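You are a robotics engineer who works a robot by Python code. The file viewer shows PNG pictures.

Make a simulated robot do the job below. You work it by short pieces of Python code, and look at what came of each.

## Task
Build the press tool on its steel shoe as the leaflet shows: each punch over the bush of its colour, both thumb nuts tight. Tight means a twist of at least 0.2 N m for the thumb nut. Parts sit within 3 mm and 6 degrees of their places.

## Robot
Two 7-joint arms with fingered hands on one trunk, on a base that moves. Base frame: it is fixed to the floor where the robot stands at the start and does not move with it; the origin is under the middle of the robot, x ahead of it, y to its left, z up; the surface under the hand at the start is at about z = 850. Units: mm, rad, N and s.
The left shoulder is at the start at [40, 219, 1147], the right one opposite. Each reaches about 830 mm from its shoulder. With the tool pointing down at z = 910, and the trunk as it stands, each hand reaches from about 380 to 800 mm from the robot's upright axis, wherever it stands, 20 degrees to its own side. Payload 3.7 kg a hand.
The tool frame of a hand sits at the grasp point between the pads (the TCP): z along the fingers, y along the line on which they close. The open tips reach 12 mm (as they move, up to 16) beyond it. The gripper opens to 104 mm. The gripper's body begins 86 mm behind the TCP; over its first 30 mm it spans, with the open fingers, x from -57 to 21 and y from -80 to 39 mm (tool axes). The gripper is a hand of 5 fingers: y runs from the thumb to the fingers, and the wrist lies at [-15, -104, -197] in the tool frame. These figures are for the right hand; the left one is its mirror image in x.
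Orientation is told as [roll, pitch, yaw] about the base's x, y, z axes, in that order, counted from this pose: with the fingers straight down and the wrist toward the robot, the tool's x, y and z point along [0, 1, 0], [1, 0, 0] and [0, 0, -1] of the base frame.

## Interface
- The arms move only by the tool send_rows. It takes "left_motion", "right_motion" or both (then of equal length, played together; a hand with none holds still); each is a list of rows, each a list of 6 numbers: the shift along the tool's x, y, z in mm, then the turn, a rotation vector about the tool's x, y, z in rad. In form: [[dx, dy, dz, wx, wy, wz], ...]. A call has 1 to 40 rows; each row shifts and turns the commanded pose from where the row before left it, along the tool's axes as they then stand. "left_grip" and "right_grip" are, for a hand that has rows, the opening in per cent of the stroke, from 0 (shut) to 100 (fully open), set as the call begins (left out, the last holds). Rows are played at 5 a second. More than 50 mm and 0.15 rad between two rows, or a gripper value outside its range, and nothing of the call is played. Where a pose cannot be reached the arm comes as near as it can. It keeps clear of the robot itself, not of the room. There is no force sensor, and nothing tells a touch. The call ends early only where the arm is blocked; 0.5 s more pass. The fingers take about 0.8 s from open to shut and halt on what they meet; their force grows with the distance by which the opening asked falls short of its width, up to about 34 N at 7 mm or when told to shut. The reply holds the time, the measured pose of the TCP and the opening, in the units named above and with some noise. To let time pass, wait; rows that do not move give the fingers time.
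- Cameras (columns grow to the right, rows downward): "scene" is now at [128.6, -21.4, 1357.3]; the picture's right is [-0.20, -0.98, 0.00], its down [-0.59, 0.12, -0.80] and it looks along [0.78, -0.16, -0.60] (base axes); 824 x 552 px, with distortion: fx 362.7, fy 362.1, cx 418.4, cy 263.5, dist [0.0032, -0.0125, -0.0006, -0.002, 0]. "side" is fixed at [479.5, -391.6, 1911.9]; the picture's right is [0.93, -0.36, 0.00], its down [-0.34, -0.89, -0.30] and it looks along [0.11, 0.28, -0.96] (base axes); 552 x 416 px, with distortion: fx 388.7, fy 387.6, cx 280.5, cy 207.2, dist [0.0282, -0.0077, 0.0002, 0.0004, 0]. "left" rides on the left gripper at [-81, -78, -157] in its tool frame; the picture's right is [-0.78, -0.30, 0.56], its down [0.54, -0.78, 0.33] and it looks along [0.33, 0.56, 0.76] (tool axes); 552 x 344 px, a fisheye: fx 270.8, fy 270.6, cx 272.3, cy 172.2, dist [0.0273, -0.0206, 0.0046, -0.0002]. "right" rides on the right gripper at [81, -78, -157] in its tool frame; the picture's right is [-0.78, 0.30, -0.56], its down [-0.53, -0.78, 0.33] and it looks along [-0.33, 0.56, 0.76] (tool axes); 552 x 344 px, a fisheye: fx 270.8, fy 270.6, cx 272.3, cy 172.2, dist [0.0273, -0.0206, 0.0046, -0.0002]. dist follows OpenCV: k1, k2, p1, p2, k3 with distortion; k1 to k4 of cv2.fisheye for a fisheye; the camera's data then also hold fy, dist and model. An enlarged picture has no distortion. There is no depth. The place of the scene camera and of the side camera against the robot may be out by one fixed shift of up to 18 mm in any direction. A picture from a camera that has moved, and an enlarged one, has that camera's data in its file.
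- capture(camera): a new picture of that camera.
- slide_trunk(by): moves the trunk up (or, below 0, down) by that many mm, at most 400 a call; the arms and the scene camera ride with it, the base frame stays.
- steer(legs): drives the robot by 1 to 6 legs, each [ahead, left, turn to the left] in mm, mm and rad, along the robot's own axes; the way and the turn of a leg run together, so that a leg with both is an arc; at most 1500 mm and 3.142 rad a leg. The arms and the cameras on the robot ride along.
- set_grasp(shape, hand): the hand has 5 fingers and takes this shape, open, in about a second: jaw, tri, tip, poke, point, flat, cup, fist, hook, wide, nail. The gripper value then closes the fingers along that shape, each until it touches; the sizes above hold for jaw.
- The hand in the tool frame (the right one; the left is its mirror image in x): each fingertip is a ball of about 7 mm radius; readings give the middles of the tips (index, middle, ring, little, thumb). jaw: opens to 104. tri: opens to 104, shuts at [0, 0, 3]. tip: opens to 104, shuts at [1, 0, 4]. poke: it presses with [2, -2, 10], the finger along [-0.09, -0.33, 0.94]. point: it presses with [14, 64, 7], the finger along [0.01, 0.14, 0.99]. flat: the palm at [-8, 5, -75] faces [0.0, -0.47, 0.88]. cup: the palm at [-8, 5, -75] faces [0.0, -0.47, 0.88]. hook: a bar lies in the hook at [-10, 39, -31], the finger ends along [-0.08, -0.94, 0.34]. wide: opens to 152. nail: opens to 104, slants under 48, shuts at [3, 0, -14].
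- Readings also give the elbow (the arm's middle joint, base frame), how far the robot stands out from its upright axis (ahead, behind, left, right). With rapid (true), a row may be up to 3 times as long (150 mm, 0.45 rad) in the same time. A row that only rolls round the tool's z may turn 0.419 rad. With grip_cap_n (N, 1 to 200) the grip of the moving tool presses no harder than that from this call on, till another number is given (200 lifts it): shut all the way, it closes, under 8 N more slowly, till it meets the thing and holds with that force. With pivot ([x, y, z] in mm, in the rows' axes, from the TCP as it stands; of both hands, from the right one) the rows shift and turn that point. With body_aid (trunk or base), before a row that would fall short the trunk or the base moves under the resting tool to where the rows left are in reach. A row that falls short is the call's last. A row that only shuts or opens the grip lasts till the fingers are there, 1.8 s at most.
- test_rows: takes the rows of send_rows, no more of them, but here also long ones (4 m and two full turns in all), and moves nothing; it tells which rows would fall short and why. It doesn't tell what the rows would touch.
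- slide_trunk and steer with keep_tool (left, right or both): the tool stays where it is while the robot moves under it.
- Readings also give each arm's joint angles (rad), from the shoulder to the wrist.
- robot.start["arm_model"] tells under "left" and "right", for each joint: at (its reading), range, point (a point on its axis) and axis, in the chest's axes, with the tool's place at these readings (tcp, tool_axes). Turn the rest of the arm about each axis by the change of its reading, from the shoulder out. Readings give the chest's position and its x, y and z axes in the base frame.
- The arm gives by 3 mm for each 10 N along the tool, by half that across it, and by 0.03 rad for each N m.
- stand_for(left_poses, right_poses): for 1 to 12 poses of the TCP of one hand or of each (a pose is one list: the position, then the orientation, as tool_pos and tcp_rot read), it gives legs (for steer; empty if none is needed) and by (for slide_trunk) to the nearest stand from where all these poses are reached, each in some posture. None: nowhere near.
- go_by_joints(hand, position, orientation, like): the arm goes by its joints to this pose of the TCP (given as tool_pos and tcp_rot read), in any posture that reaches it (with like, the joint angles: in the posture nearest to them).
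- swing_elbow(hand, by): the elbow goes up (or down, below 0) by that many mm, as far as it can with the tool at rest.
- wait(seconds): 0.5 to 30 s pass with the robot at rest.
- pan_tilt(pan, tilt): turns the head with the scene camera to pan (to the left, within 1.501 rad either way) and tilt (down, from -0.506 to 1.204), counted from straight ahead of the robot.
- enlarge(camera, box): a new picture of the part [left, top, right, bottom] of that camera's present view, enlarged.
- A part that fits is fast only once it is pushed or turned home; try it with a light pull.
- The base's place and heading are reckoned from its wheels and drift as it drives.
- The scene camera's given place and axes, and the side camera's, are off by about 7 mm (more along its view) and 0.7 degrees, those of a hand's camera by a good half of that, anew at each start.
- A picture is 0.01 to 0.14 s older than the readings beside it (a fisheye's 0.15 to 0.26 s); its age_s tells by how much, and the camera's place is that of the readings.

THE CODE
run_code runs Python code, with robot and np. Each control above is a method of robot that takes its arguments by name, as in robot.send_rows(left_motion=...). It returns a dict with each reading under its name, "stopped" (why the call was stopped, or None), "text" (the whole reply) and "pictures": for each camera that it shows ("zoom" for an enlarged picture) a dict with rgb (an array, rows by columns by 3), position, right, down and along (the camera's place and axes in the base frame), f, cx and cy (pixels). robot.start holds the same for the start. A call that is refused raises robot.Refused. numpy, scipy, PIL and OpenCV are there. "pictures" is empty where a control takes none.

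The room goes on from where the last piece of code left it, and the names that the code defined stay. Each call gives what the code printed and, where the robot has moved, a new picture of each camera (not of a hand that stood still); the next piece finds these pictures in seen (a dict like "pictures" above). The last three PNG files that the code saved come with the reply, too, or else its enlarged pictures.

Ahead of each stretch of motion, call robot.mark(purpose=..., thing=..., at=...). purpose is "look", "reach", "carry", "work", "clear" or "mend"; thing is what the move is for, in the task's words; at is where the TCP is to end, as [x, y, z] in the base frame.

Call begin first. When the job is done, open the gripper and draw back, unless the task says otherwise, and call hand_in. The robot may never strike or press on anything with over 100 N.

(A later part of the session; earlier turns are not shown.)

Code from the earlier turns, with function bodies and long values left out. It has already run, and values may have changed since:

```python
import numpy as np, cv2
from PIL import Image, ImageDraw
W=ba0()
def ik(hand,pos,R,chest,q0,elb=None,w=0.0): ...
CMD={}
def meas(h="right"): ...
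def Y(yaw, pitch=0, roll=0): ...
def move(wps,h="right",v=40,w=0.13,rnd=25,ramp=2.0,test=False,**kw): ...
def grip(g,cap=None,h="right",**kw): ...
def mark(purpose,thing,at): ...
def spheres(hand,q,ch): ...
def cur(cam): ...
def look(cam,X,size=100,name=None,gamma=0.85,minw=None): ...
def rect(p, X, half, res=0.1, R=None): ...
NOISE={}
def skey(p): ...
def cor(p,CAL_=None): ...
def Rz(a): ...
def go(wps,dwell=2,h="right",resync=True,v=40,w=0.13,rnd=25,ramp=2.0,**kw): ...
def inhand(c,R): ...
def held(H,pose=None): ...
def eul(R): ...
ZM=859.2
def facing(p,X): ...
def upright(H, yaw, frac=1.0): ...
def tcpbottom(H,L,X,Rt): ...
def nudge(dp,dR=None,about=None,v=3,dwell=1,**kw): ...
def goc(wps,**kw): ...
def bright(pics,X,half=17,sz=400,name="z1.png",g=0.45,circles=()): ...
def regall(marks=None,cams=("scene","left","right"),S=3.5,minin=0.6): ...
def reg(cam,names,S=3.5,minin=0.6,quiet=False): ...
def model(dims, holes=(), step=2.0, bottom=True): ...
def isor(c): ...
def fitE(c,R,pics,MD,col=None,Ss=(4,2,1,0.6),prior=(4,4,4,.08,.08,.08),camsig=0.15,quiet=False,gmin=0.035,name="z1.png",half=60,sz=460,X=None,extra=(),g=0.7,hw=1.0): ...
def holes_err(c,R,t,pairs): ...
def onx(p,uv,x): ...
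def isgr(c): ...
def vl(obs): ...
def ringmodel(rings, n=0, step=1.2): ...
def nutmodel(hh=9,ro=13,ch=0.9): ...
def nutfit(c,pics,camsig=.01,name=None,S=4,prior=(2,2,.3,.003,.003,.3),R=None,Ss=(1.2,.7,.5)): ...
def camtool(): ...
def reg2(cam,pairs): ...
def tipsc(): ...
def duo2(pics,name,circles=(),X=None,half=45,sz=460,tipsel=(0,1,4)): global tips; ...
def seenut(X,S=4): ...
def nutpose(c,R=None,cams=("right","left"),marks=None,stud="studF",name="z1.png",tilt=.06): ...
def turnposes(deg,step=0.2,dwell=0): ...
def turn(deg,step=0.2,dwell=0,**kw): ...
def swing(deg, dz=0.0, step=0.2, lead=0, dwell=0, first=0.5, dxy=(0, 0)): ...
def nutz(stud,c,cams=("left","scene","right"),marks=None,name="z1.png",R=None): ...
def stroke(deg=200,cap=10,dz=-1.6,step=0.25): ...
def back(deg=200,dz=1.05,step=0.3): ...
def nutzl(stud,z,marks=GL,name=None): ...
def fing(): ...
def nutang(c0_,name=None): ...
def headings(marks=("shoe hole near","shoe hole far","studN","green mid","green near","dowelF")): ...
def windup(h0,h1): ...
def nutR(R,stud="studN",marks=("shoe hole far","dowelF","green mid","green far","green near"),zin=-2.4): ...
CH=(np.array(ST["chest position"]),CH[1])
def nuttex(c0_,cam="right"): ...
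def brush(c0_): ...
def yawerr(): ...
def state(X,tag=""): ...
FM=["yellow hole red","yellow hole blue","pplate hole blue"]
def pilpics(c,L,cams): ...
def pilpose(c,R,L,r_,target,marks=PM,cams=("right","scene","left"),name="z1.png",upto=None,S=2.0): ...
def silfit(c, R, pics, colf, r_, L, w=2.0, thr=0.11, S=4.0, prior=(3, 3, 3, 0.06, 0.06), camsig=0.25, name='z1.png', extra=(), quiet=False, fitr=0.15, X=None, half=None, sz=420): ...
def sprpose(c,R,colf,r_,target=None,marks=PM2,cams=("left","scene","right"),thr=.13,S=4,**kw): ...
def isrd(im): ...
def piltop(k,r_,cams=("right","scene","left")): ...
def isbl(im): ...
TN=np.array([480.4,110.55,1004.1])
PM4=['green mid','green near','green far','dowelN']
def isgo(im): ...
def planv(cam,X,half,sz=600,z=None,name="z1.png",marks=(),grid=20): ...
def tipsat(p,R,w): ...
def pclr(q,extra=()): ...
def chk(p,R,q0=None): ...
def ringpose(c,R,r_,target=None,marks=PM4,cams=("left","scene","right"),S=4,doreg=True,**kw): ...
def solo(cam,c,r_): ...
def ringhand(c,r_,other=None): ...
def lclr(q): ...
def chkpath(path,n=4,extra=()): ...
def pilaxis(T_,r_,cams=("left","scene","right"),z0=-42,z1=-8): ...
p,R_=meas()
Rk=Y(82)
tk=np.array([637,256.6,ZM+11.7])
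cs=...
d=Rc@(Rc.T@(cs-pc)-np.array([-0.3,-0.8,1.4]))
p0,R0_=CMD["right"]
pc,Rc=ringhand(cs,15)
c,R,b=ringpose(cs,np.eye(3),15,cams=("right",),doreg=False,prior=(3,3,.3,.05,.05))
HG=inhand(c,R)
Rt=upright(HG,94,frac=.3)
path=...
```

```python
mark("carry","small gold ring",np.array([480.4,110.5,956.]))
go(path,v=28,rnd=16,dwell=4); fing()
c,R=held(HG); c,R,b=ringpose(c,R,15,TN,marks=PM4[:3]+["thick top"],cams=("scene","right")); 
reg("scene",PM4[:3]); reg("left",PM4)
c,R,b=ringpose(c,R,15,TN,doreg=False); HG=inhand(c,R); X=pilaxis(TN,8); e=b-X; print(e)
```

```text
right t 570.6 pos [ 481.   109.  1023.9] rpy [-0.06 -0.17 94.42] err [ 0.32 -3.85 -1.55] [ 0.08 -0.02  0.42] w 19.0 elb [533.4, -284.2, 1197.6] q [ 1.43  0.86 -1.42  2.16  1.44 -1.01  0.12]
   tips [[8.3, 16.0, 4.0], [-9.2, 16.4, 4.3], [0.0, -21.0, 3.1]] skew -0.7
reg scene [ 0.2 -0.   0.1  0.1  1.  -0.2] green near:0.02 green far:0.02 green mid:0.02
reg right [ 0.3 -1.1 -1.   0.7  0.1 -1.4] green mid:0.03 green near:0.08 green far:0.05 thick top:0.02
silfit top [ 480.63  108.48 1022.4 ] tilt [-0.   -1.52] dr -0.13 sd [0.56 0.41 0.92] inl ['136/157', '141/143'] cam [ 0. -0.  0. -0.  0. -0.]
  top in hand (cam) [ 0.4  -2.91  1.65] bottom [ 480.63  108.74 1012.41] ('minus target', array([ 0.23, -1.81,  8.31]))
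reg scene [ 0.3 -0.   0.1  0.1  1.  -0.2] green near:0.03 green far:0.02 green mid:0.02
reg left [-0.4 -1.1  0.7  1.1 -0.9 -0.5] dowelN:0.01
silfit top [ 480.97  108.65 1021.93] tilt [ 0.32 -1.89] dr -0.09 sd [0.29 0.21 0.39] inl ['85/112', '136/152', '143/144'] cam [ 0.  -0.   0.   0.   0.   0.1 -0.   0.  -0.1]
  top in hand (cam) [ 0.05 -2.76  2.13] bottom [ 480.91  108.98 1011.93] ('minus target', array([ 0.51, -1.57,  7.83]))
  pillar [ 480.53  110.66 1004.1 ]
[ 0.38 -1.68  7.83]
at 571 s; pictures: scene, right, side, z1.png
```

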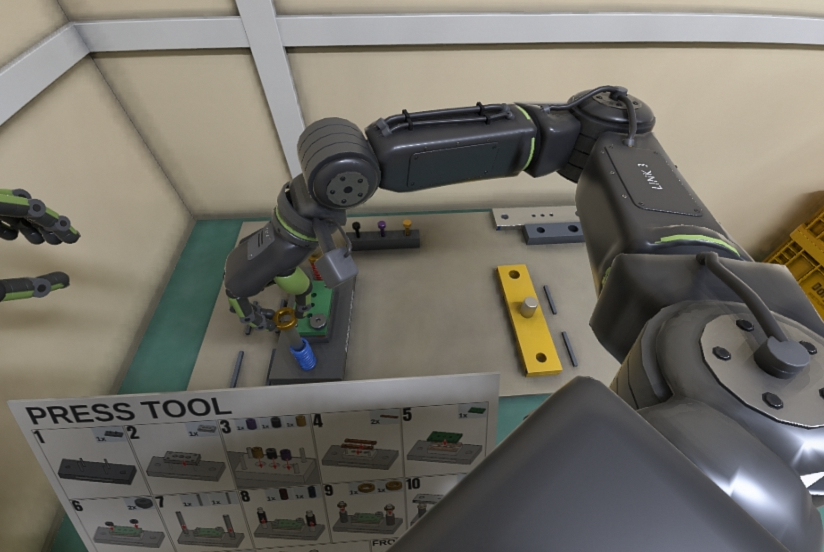

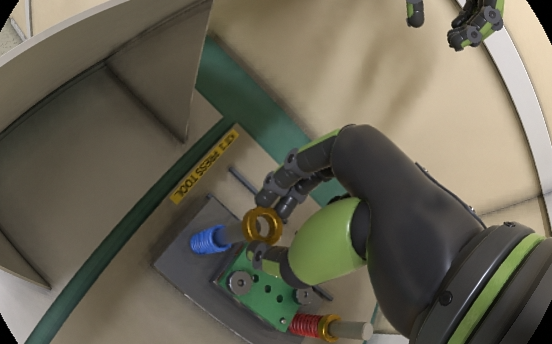

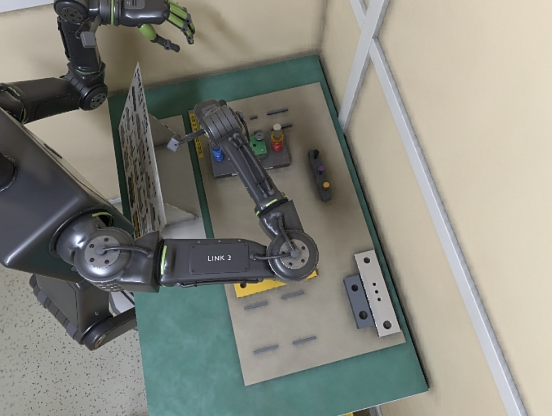

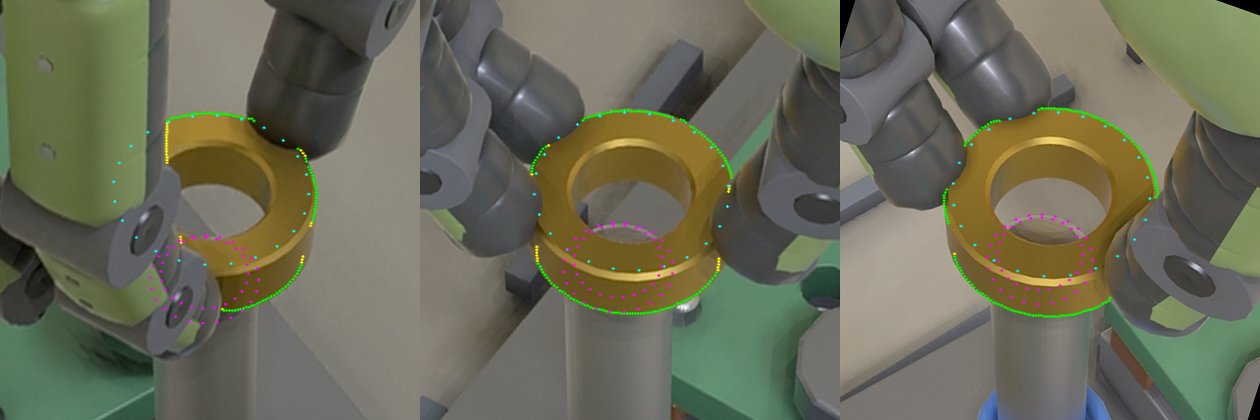

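```python
nudge([-e[0]*.8,-e[1]*.8,-(e[2]-1.8)],v=2.5,dwell=3)
reg("scene",PM4[:3]); reg("left",PM4); reg("right",PM4[:3]+["thick top"])
c,R=held(HG); c,R,b=ringpose(c,R,15,TN,doreg=False); HG=inhand(c,R); X=pilaxis(TN,8); e=b-X; print(e)
```

```text
right t 572.1 pos [ 481.3  111.8 1018.4] rpy [-0.06 -0.17 94.42] err [ 0.93 -2.4  -1.01] [ 0.08 -0.02  0.42] w 19.0 elb [532.6, -286.2, 1196.0] q [ 1.41  0.86 -1.43  2.15  1.42 -1.    0.12]
reg scene [ 0.2 -0.   0.1  0.1  0.9 -0.2] green near:0.04 green far:0.02 green mid:0.03
reg left [-0.4 -1.1  0.7  1.1 -0.8 -0.5] dowelN:0.01
reg right [ 0.4 -0.6 -0.5  0.6  0.3 -0.3] green mid:0.03 green near:0.03 green far:0.08 thick top:0.03
silfit top [ 480.87  110.6  1016.11] tilt [ 0.11 -1.9 ] dr -0.1 sd [0.29 0.21 0.39] inl ['88/119', '133/152', '143/145'] cam [-0.  -0.   0.   0.  -0.   0.   0.   0.1 -0. ]
  top in hand (cam) [ 0.08 -2.39  2.15] bottom [ 480.85  110.93 1006.12] ('minus target', array([0.45, 0.38, 2.02]))
  pillar [ 480.6   110.66 1004.1 ]
[0.25 0.28 2.02]
at 572 s; pictures: scene, right, side, z1.png
```

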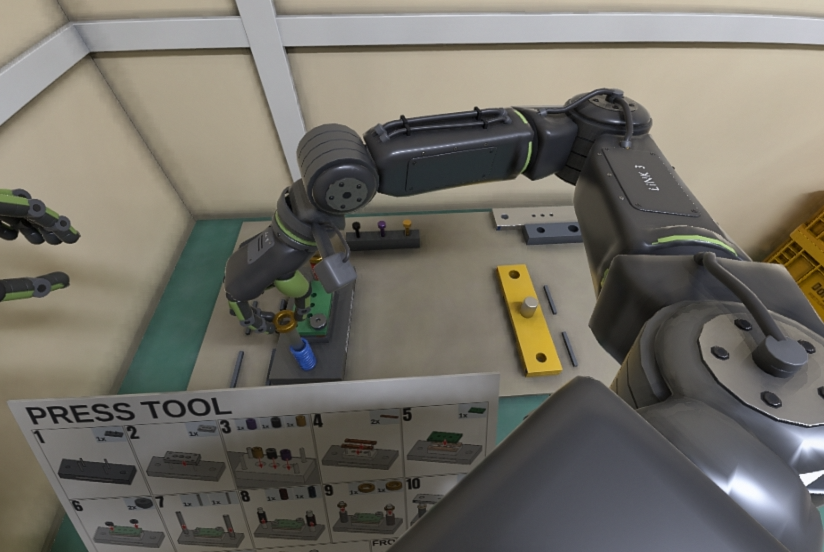

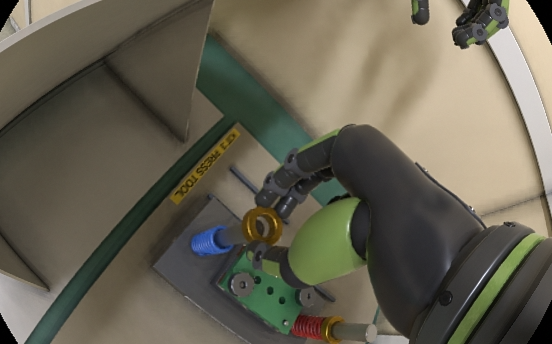

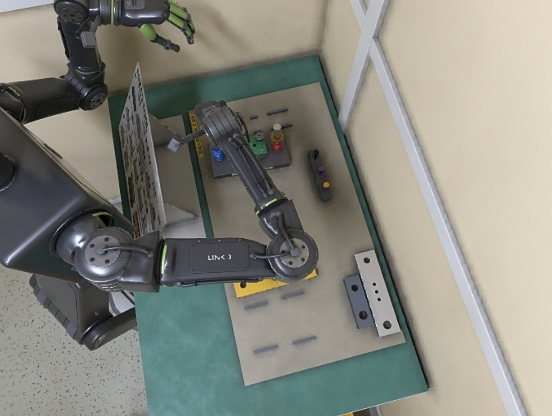

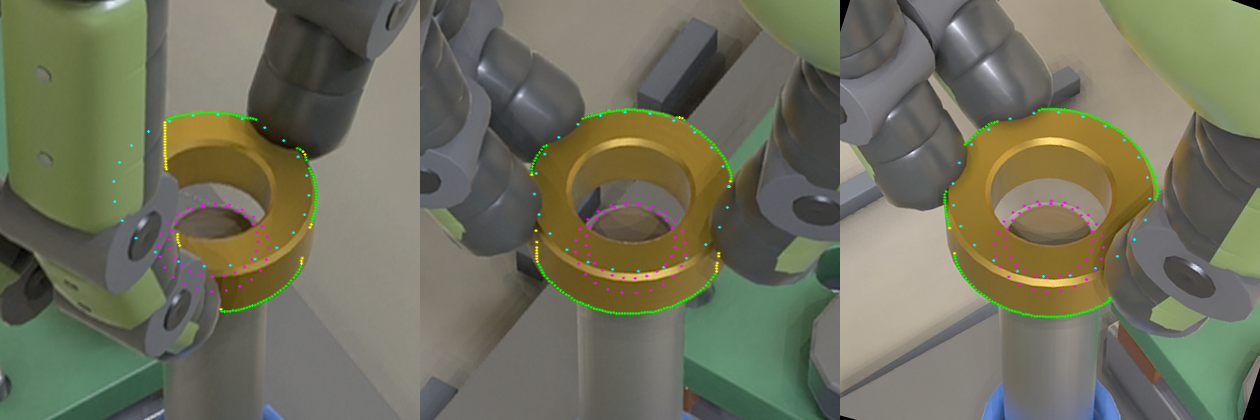

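```python
nudge([-.2,-.2,-18],v=3.5,dwell=3); fing()
reg("scene",PM4[:3]); reg("left",PM4); reg("right",PM4[:3]+["thick top"])
c,R=held(HG); c,R,b=ringpose(c,R,15,TN,doreg=False,cams=("scene","right")); HG=inhand(c,R)
reg("scene",FM); reg("side",FM)
Xp=np.array([740,-398,873.])
a=planv("scene",Xp,135,sz=640,name=None); b_=planv("side",Xp,135,sz=640,name=None)
Image.fromarray(np.hstack([a,b_])).save("z2.png")
```

```text
right t 574.2 pos [482.5 111.5 999.8] rpy [-0.06 -0.17 94.54] err [ 2.33 -2.5  -1.61] [ 0.08 -0.02  0.54] w 19.0 elb [532.7, -286.0, 1194.0] q [ 1.42  0.86 -1.48  2.15  1.41 -0.96  0.12]
   tips [[8.3, 16.0, 4.0], [-9.2, 16.4, 4.3], [0.0, -21.0, 3.1]] skew -0.7
reg scene no marks
reg left no marks
reg right [ 1.6 -1.5 -0.8  0.7  0.6 -1.5] green mid:0.02 green near:0.06 green far:0.05 thick top:0.03
silfit top [482.96 110.78 997.15] tilt [ 0.85 -2.87] dr -0.05 sd [0.56 0.41 0.94] inl ['134/152', '142/145'] cam [-0.  -0.2 -0.   0.   0.2  0. ]
  top in hand (cam) [-0.41 -1.99  2.64] bottom [482.81 111.28 987.16] ('minus target', array([  2.41,   0.73, -16.94]))
reg scene [ 0.   0.1  0.2 -0.4  0.   0.1] yellow hole red:0.05 yellow hole blue:0.03 pplate hole blue:0.02
reg side [ 0.  -0.  -0.2  0.2  0.2 -0.4] pplate hole blue:0.02 yellow hole blue:0.02
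at 574 s; pictures: scene, right, side, z1.png, z2.png
```

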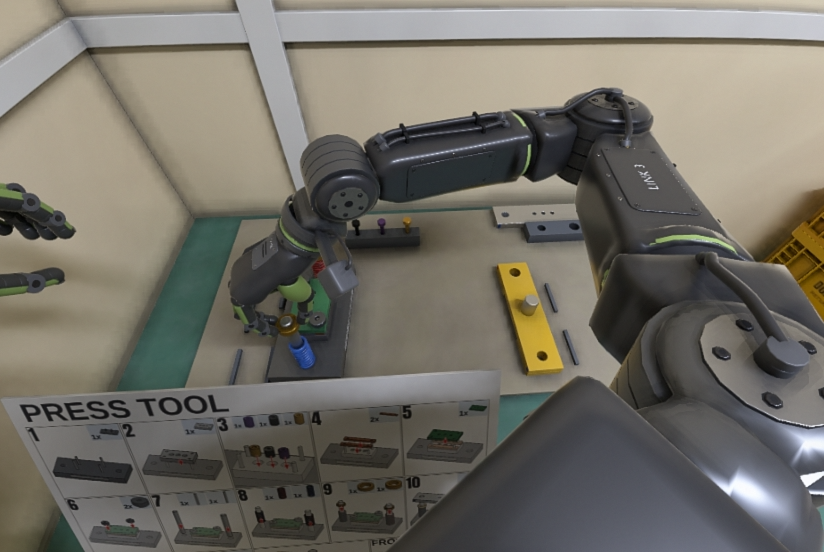

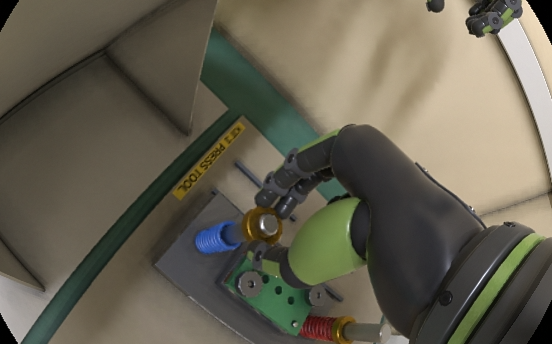

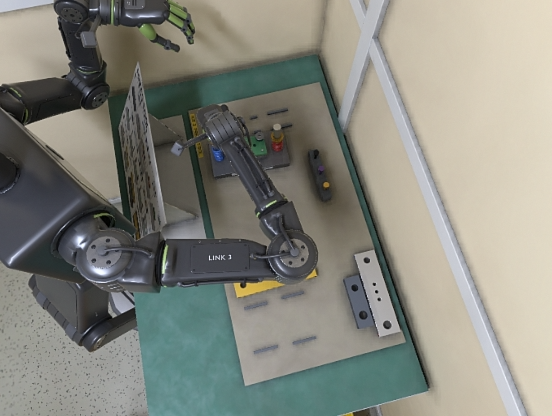

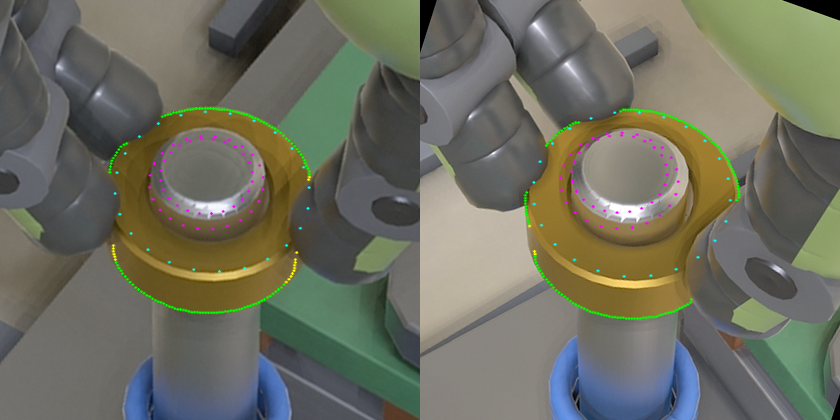

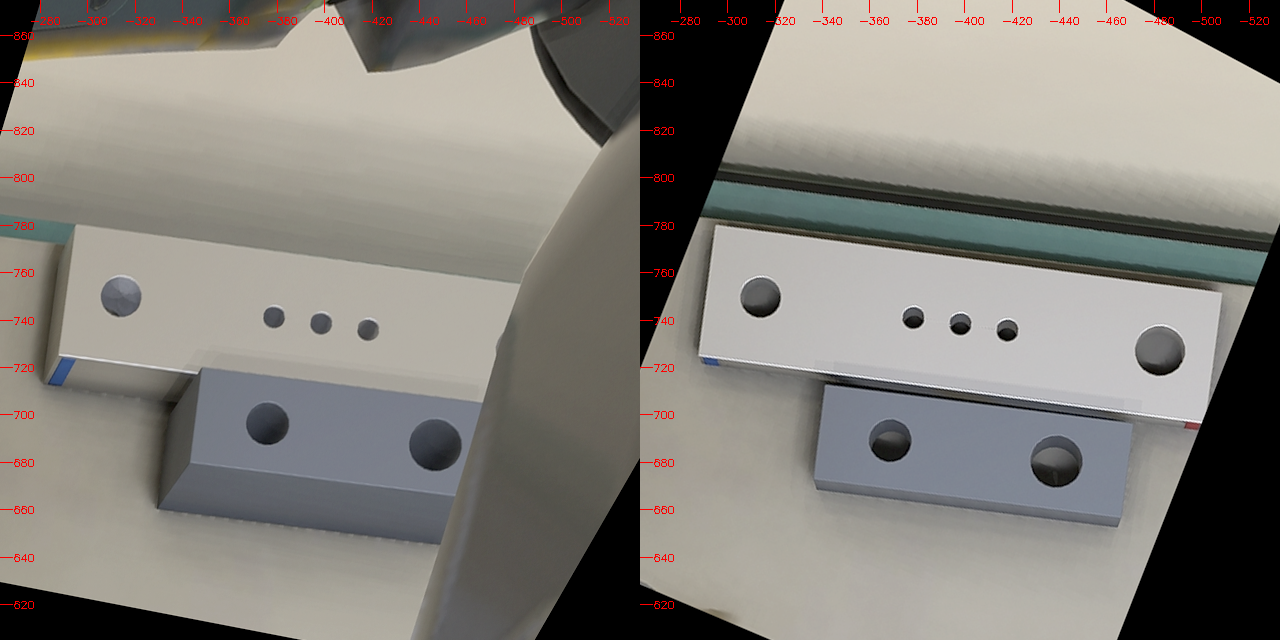

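```python
p0,R0_=CMD["right"]
goc([(p0+[-1.8,-.4,-8],R0_),(p0+[-1.8,-.4,-(b[2]-944.3-.2)],R0_)],v=8,rnd=3,ramp=1,dwell=2)
p,R_=meas()
mark("clear","small gold ring",p+[0,0,75])
grip(59,20); fing()
reg("scene",FM); reg("side",FM)
X=meas()[0]+meas()[1]@np.array([0,45,-35.])
def handgrid(pics,X,name,half=45,sz=520,xs=(9,-9)):
    pc,Rc=meas(); out=[]
    for p in pics:
        F=facing(p,X); rs=2*half/sz; im=(255*(rect(p,X,half,rs,F)/255.)**.6).astype(np.uint8)[:sz,:sz].copy(); o=cor(p)["position"]
        def px(Q):
            Q=np.atleast_2d(Q); t=((X-o)@F[:,2])/((Q-o)@F[:,2]); Y_=(o+(Q-o)*t[:,None]-X)@F; return np.rint(np.c_[sz/2+Y_[:,0]/rs,sz/2-Y_[:,1]/rs]*8).astype(np.int32)
        for x_,col in zip(xs,((255,0,0),(0,0,255))):
            for y_ in (55,60,65):
                cv2.polylines(im,[px(np.array([pc+Rc@[x_,y_,z_] for z_ in (0,-80)]))],False,col,1,cv2.LINE_AA,3)
        out.append(im)
    Image.fromarray(np.hstack(out)).save(name)
handgrid([look(cam,X,110) for cam in ("scene","right")],X,"z1.png")
Xw=np.array([820,-310,1225.])
bright([look(cam,Xw,160) for cam in ("scene","side")],Xw,half=60,sz=520,g=.8,name="z2.png")
```

```text
right t 576.7 pos [479.4 112.1 957.7] rpy [-0.06 -0.17 94.54] err [ 1.03 -1.5  -1.05] [ 0.08 -0.02  0.54] w 20.1 elb [530.2, -284.6, 1168.7] q [ 1.33  0.85 -1.52  2.13  1.29 -0.9   0.12]
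right t 578.2 pos [479.4 112.3 957.9] rpy [-0.06 -0.17 94.54] err [ 1.03 -1.3  -0.85] [ 0.08 -0.02  0.54] w 63.0 elb [530.2, -284.6, 1168.7] q [ 1.33  0.85 -1.52  2.13  1.29 -0.9   0.12]
   tips [[8.6, 37.9, 4.5], [-8.1, 37.4, 4.6], [-0.1, -39.4, 3.3]] skew 0.3
reg scene [ 0.   0.1  0.2 -0.4  0.1  0.1] yellow hole red:0.06 yellow hole blue:0.03 pplate hole blue:0.02
reg side [ 0.  -0.  -0.2  0.2  0.2 -0.4] pplate hole blue:0.02 yellow hole blue:0.01
at 578 s; pictures: scene, right, side, z1.png, z2.png
```

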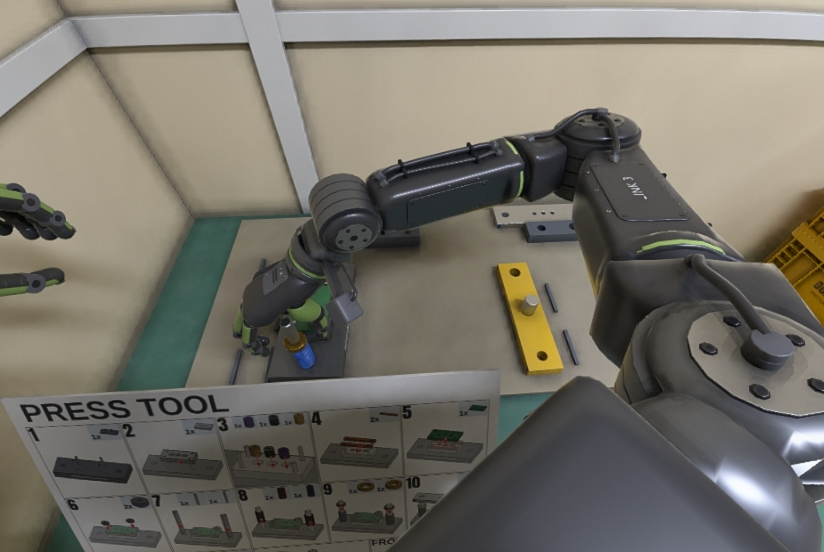

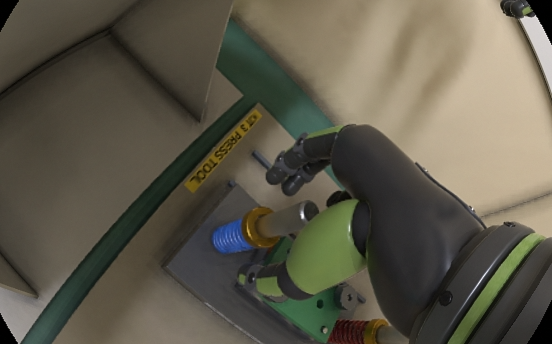

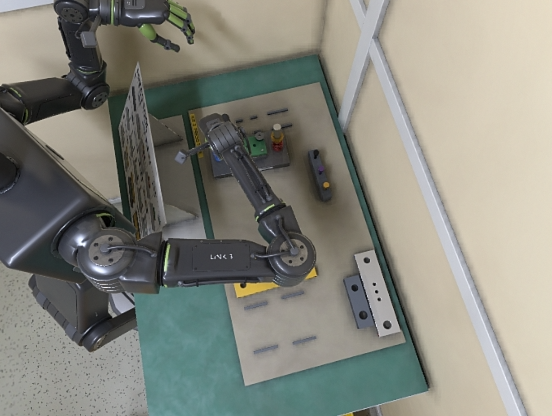

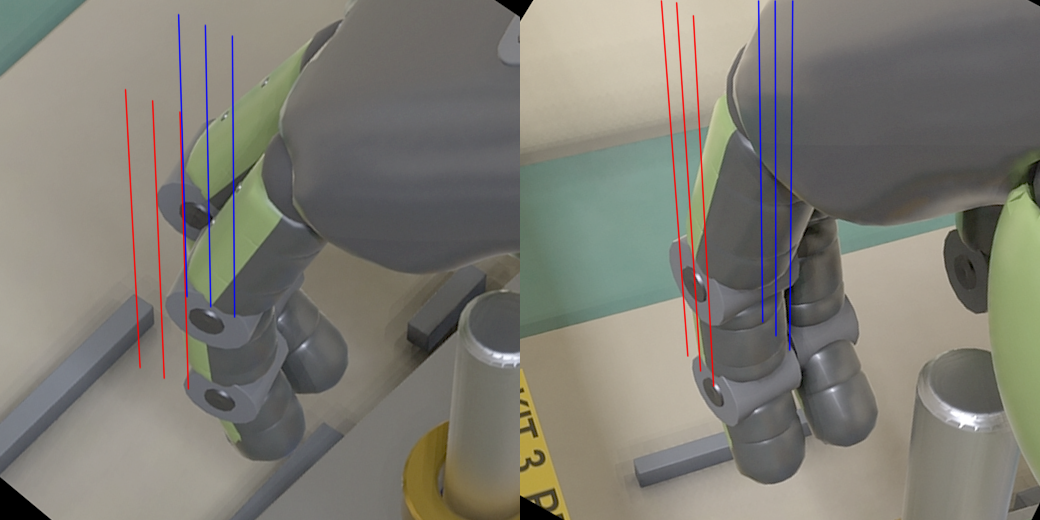

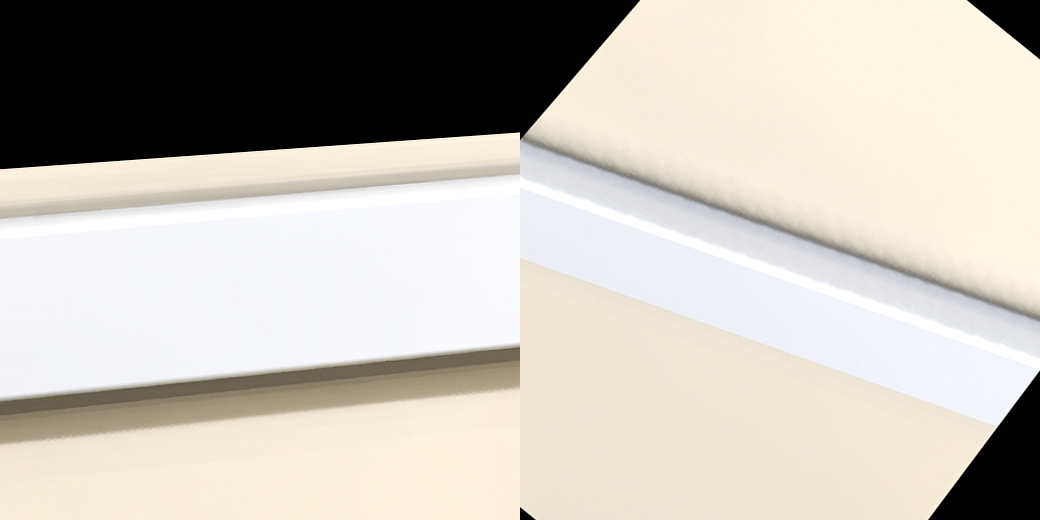

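```python
pw=[look(cam,Xw,160) for cam in ("scene","side")]
def pxray(p,X,half,sz,uv):
    F=facing(p,X); rs=2*half/sz; o=cor(p)["position"]; v=X+(uv[0]-sz/2)*rs*F[:,0]+(sz/2-uv[1])*rs*F[:,1]-o; return o,v/np.linalg.norm(v)
def line2(A,B):
    pl=[]
    for p,(u,v) in zip(pw,(A,B)):
        o,a=pxray(p,Xw,60,520,u); _,b=pxray(p,Xw,60,520,v); n=np.cross(a,b); n/=np.linalg.norm(n); pl.append((n,n@o))
    for y in (-250,-310,-370): print(np.linalg.solve([pl[0][0],pl[1][0],[0,1,0]],[pl[0][1],pl[1][1],y]),870+(y-74)*.128)
line2(((0,218),(520,174)),((0,139),(520,320))); line2(((0,401),(520,347)),((0,260),(478,427)))
MP=model((106,27.5,14),[(-85,0,0,8.45),(85,0,0,10.45),(0,0,0,4.6),(20,0,0,4.6),(-20,0,0,4.6)])
cP=np.array([739.2,-398.1,873.2]); RP=Rz(np.radians(-97.2))
pics=[look(cam,cP,250) for cam in ("side","scene")]
cP,RP=fitE(cP,RP,pics,MP,None,Ss=(3,1.5,.8),prior=(3,3,.3,.002,.002,.03),half=125,sz=640)
```

```text
[ 827.68 -250.   1240.41] 828.528
[ 819.77 -310.   1240.33] 820.848
[ 811.85 -370.   1240.24] 813.168
[ 816.68 -250.   1201.25] 828.528
[ 809.13 -310.   1201.05] 820.848
[ 801.57 -370.   1200.86] 813.168
fitE c [ 738.01 -397.76  873.63] rpy [  0.13   0.05 -97.49] sd [0.16 0.13 0.21] [0.07 0.1  0.05] inl ['220/351', '222/296'] cam [ 0.1  0.  -0.  -0.1 -0.  -0.1]
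at 578 s; pictures: z1.png
```

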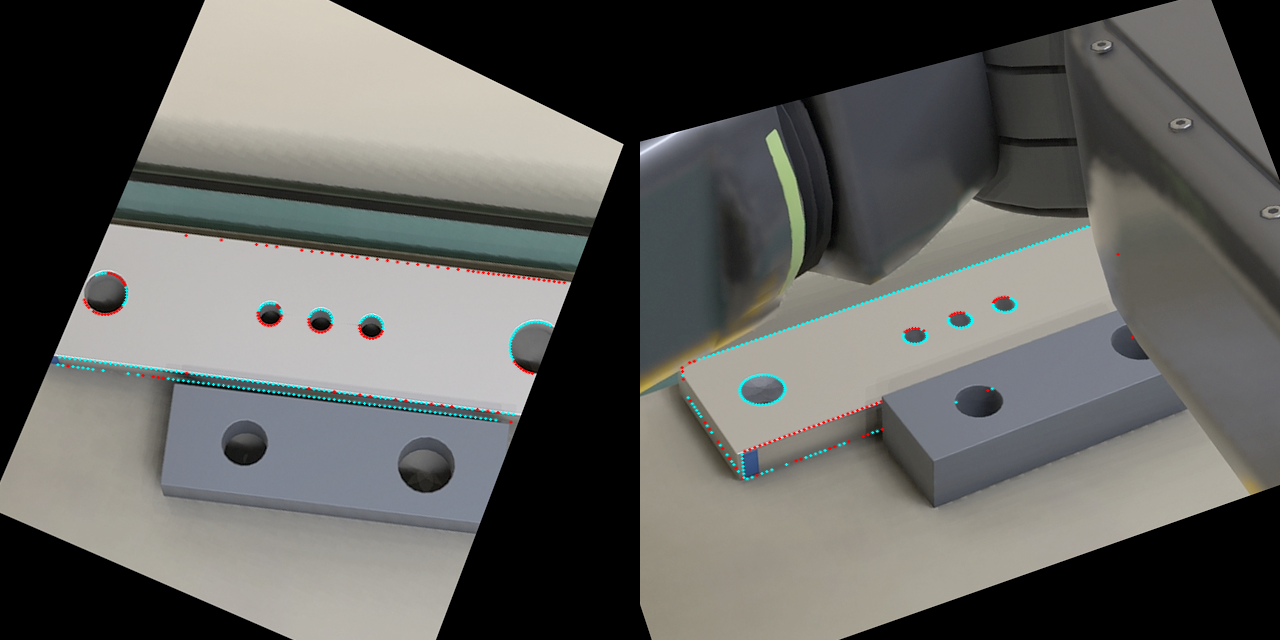

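```python
aP=np.radians(-97.4); RP=Rz(aP); cP=np.array([738.6,-398.0,873.3])
eu=-RP[:,0]; ev=np.array([-eu[1],eu[0],0])      # along the plate toward blue; toward the robot
print(eu,ev)
G0=cP+84*eu; G0[2]=871.4; Rk=Y(-7.4)
p,R_=meas()
path=[(p+[0,0,80],R_),(np.array([590,-110,1035.]),Y(45)),(G0+50*ev+[0,0,75],Rk),(G0+14*ev+[0,0,25],Rk)]
chkpath(path,n=6); move(path,test=True)
```

```text
[0.13 0.99 0.  ] [-0.99  0.13  0.  ]
[ 479.  112. 1038.] leaflet,wall,thin,thick,..,left,ik [ 40. 189.   4. 113. 106.  -0.] [ 1.46  0.86 -1.44  2.15  1.45 -1.    0.13]
[ 590. -110. 1035.] leaflet,wall,thin,thick,..,left,ik [ 83. 152.  18.  50. 147.  -0.] [ 1.42  1.58 -1.44  2.29  1.28 -0.96  0.47]
[ 700. -308.  946.] leaflet,wall,thin,thick,..,left,ik [108.   7. 257. 162. 328.  -0.] [ 1.3   1.68 -1.64  1.88  0.88 -0.87  1.13]
[ 736. -313.  896.] leaflet,wall,thin,thick,..,left,ik [108. -29. 340. 268. 328.  -0.] [ 1.24  1.54 -1.7   1.67  0.85 -0.72  1.16]
20 every row is in reach
right fingertips at the last pose, as now bent (base frame): [[778.0, -309.0, 892.0], [776.0, -325.0, 892.0], [728.0, -336.0, 952.0], [727.0, -348.0, 957.0], [701.0, -308.0, 892.0]]
at 578 s; pictures: scene, side
```

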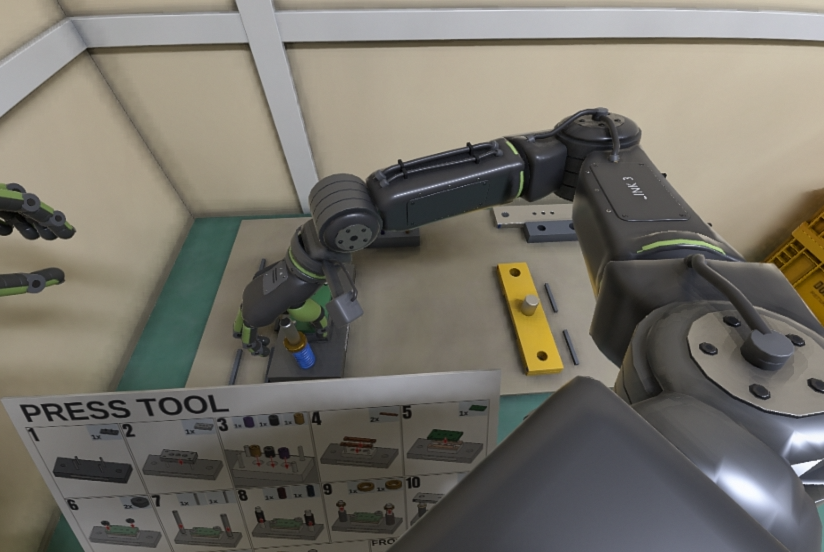

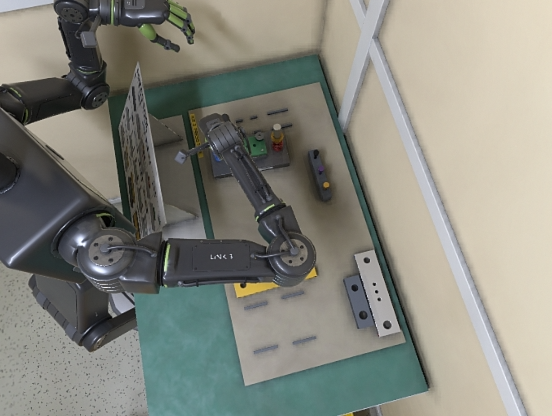

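```python
pp,RR=path[-1]; q=ik("right",pp,RR,CH,np.array([1.24,1.54,-1.7,1.67,.85,-.72,1.16]))[0]
S,r_,t,R=spheres("right",q,CH)
dw=(819.8+(S[:,1]+310)*.131-S[:,0])*.9915-r_
for i in np.argsort(dw)[:8]: print(i,(S[i]-pp)@RR,r_[i],round(dw[i],1))
```

```text
20 [-15.  59.   0.] 30 -5.8
19 [-15.  50. -35.] 35 -1.8
18 [-15.  15. -75.] 40 28.2
17 [ -15.  -30. -105.] 45 68.2
16 [ -15.  -70. -150.] 45 108.2
21 [ -0. -55. -60.] 22 116.2
15 [ -15.1  -104.54 -197.23] 60 127.7
22 [ -0. -60.  -0.] 12 131.2
at 578 s; pictures: none, as the robot has not moved
```

```python
mark("reach","punch plate",G0)
go(path,v=38,rnd=18,ramp=3,dwell=3); fing()
reg("right",FM); reg("scene",FM)
pc,Rc=camtool(); print(pc,eul(Rc),"G0 in hand",Rc.T@(G0-pc))
duo2([look(cam,G0+[10,0,25],150) for cam in ("right","scene","side")],"z1.png",circles=[(W["pplate hole blue"],8.45)],X=G0+[10,0,20],half=70,sz=500)
```

```text
right t 583.2 pos [ 736.8 -313.6  894. ] rpy [ 0.06 -0.17 -7.73] err [ 1.26 -0.7  -2.4 ] [ 0.03 -0.18 -0.33] w 63.0 elb [397.1, -449.8, 1214.5] q [ 1.16  1.55 -1.59  1.69  0.86 -0.75  1.14]
   tips [[8.6, 37.9, 4.5], [-8.1, 37.4, 4.6], [-0.1, -39.4, 3.3]] skew 0.3
reg right [ 1.1  1.  -0.1 -0.5  0.6 -0.1] pplate hole blue:0.01
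reg scene [-0.   0.   0.1 -0.4  0.1  0.3] yellow hole red:0.05 yellow hole blue:0.02 pplate hole blue:0.03
[ 736.6  -313.21  892.85] [179.84  -0.02  82.24] G0 in hand [ 0.25 12.84 21.48]
at 583 s; pictures: scene, right, side, z1.png
```

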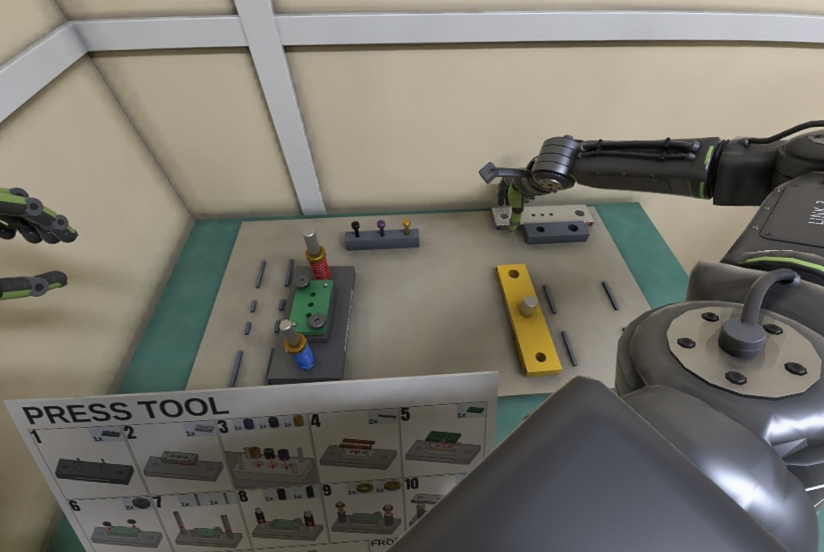

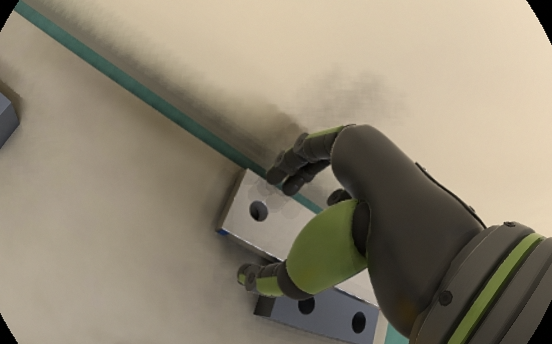

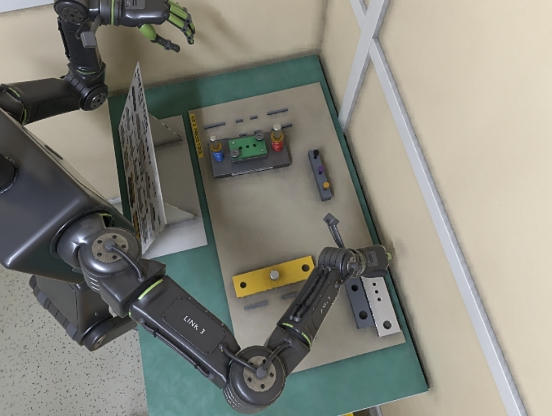

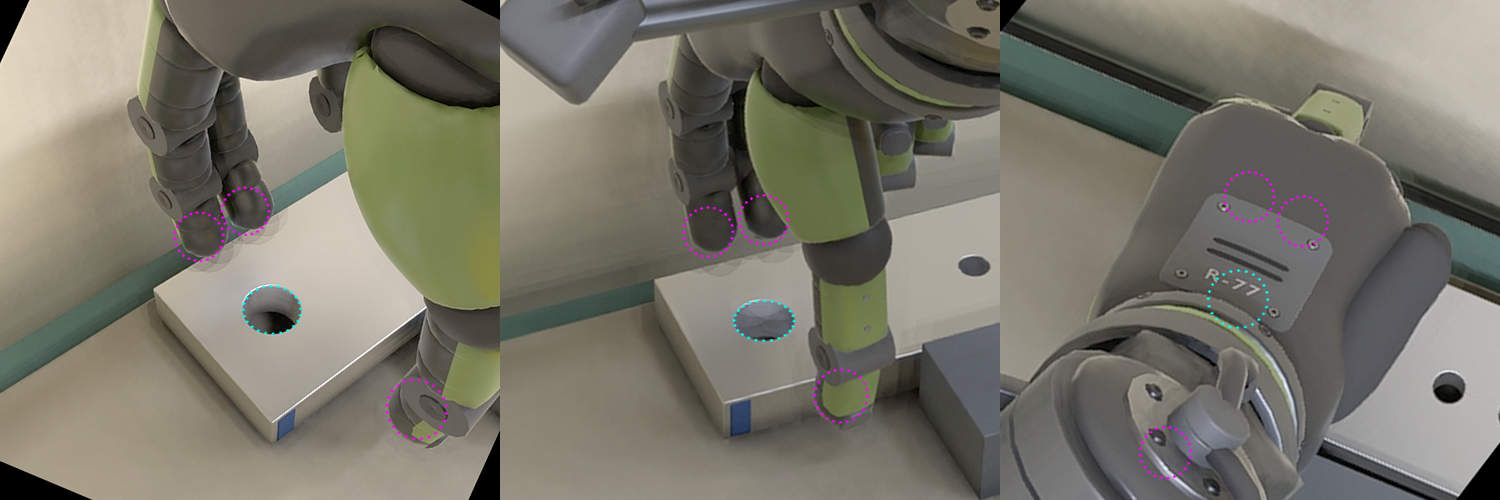

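```python
Xv=G0+[10,0,20]; ps=look("side",G0+[10,0,25],150)
for uv in ((320,82),(372,101)):
    o,v=pxray(ps,Xv,70,500,uv)
    for zk in (925,935):
        K_=o+v*(zk-o[2])/v[2]; print("knuckle",K_,"in hand",Rc.T@(K_-pc),"to wall",round((819.8+(K_[1]+310)*.131-K_[0])*.9915,1))
Xq=np.array([738,-322,873.3])
mk=[(cP+u*eu+v*ev,.7) for u in (106,90,70,50) for v in (28,-28)]
a=planv("right",Xq,50,sz=600,name=None,marks=mk,grid=10); b_=planv("scene",Xq,50,sz=600,name=None,marks=mk,grid=10)
Image.fromarray(np.hstack([a,b_])).save("z1.png")
Xq=np.array([700,-370,883.3])
a=planv("side",Xq,50,sz=600,name=None,grid=10); b_=planv("scene",Xq,50,sz=600,name=None,grid=10)
Image.fromarray(np.hstack([a,b_])).save("z2.png")
```

```text
knuckle [ 801.37 -322.7   925.  ] in hand [ -0.65  65.55 -31.97] to wall 16.6
knuckle [ 798.01 -323.45  935.  ] in hand [ -1.85  62.35 -41.98] to wall 19.9
knuckle [ 799.98 -337.87  925.  ] in hand [-15.87  66.22 -31.97] to wall 16.0
knuckle [ 796.64 -338.48  935.  ] in hand [-16.92  63.02 -41.98] to wall 19.3
at 583 s; pictures: z1.png, z2.png
```

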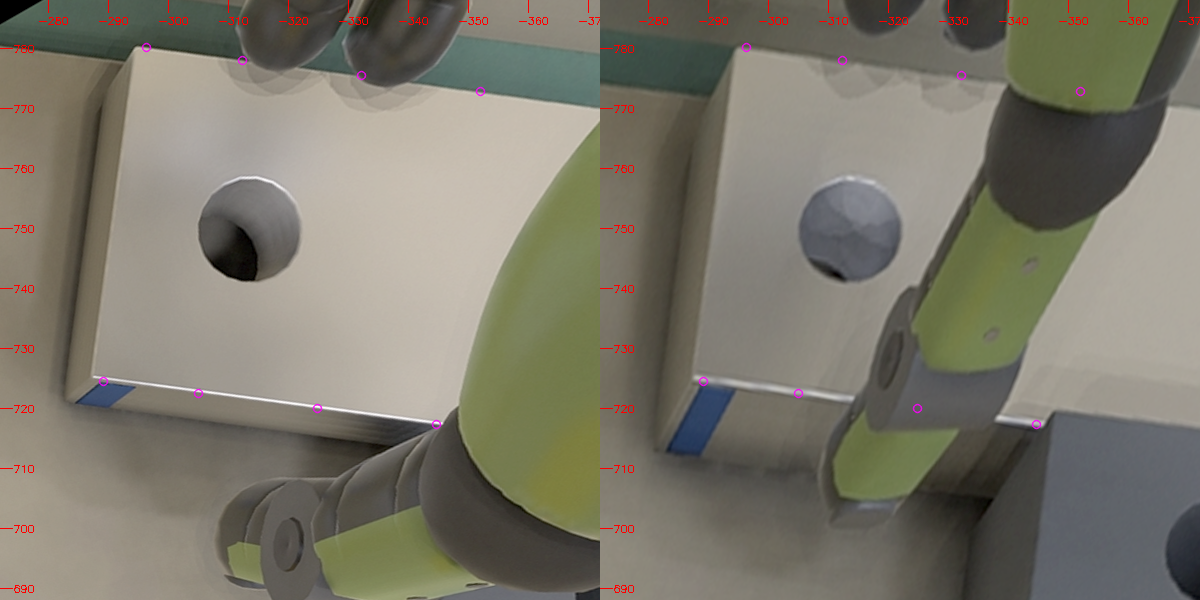

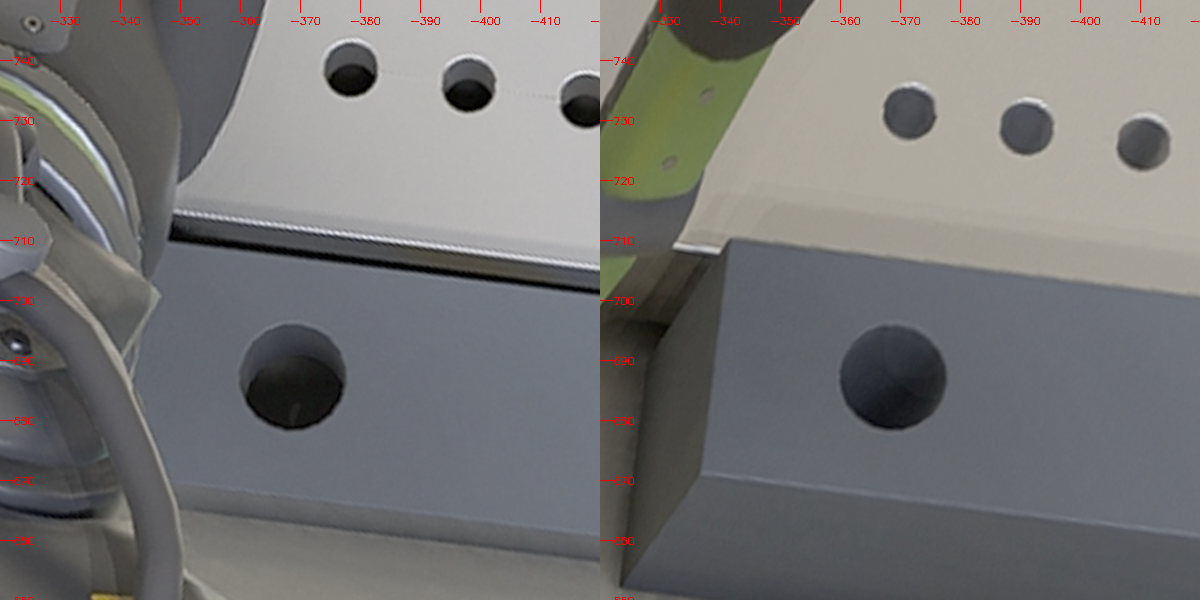

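```python
nudge(Rc@np.array([0,11.3,5.5]),v=4,dwell=3)
reg("right",FM); reg("scene",FM)
pc,Rc=camtool(); print(pc,eul(Rc),"G0 in hand",Rc.T@(G0-pc))
duo2([look(cam,G0+[10,0,25],150) for cam in ("right","scene","side")],"z1.png",circles=[(W["pplate hole blue"],8.45)],X=G0+[10,0,20],half=70,sz=500)
```

```text
right t 584.9 pos [ 745.3 -314.7  890.5] rpy [ 0.06 -0.17 -7.73] err [-1.45 -0.28 -0.43] [ 0.03 -0.18 -0.33] w 63.0 elb [407.9, -449.2, 1209.4] q [ 1.16  1.52 -1.59  1.64  0.88 -0.74  1.12]
reg right [ 0.7 -0.1  0.1  0.1  0.4 -0.1] pplate hole blue:0.00
reg scene [-0.   0.1  0.1 -0.4  0.2  0.4] yellow hole red:0.06 yellow hole blue:0.03 pplate hole blue:0.03
[ 746.67 -312.95  889.39] [179.81  -0.04  82.26] G0 in hand [-1.38  2.9  17.99]
at 585 s; pictures: scene, right, side, z1.png
```

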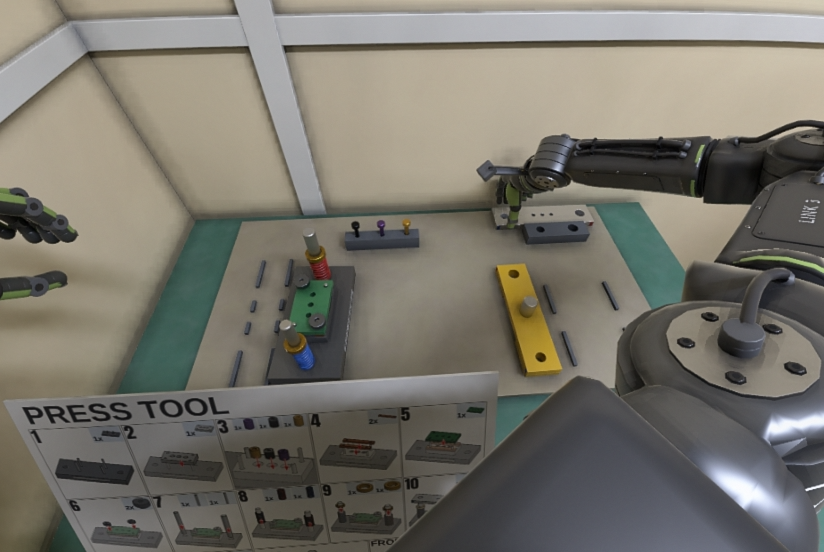

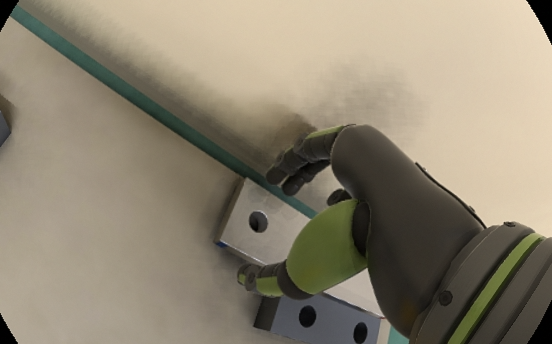

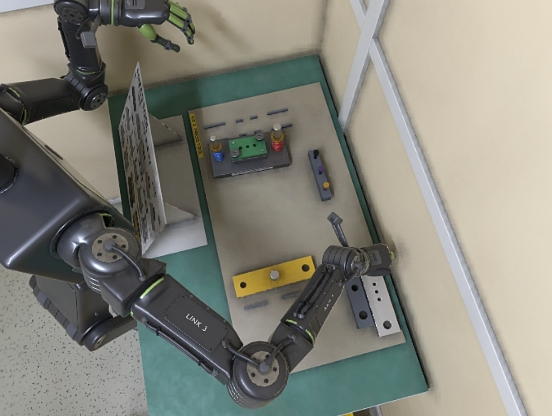

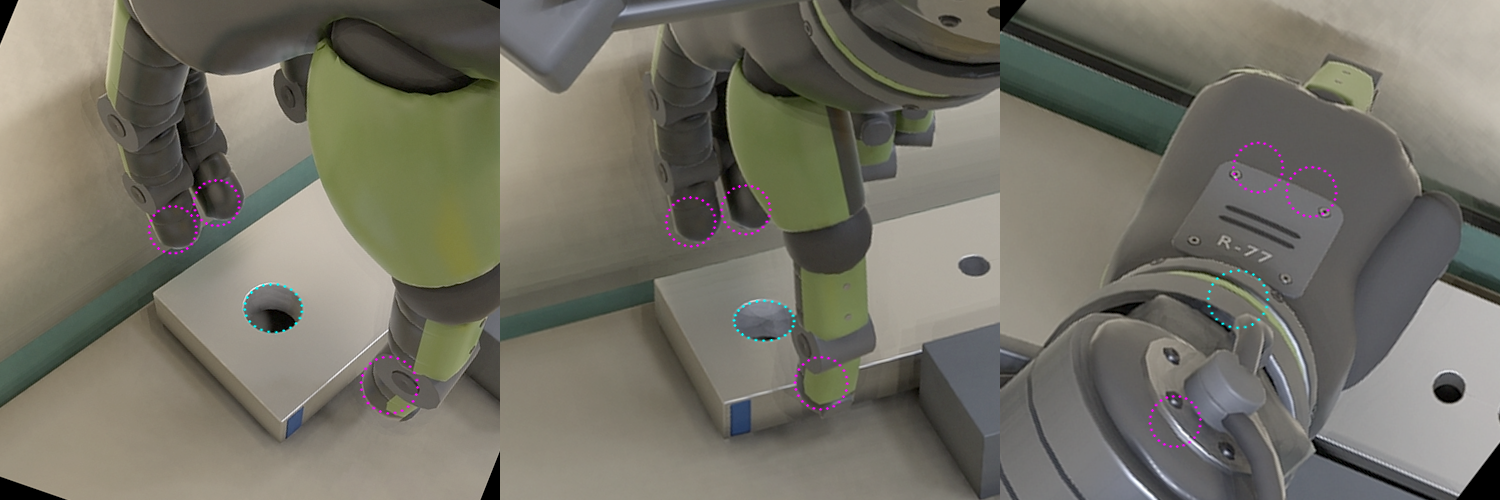

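```python
p0,R0_=CMD["right"]; d1=Rc@np.array([0,1.8,0])
goc([(p0+d1+[0,0,-3],R0_),(p0+d1+[0,0,-17.5],R0_)],v=3.5,rnd=1,ramp=1,dwell=3); fing()
reg("right",FM); reg("scene",FM)
pc,Rc=camtool(); print(pc,eul(Rc),"G0 in hand",Rc.T@(G0-pc))
duo2([look(cam,G0+[10,0,25],150) for cam in ("right","scene","side")],"z1.png",circles=[(W["pplate hole blue"],8.45)],X=G0+[10,0,20],half=70,sz=500)
```

```text
right t 587.0 pos [ 746.9 -316.   873.5] rpy [ 0.06 -0.17 -7.73] err [-1.63 -1.34  0.06] [ 0.03 -0.18 -0.33] w 63.1 elb [411.5, -442.5, 1207.0] q [ 1.13  1.5  -1.6   1.61  0.85 -0.7   1.16]
   tips [[8.6, 37.9, 4.5], [-8.1, 37.4, 4.6], [-0.1, -39.4, 3.3]] skew 0.3
reg right [ 0.  -0.4  0.1  0.2  0.  -0. ] pplate hole blue:0.00
reg scene [ 0.   0.1  0.  -0.4  0.1  0.1] yellow hole red:0.03 yellow hole blue:0.01 pplate hole blue:0.02
[ 747.26 -315.45  872.25] [179.82  -0.06  82.27] G0 in hand [1.04 2.04 0.86]
at 587 s; pictures: scene, right, side, z1.png
```

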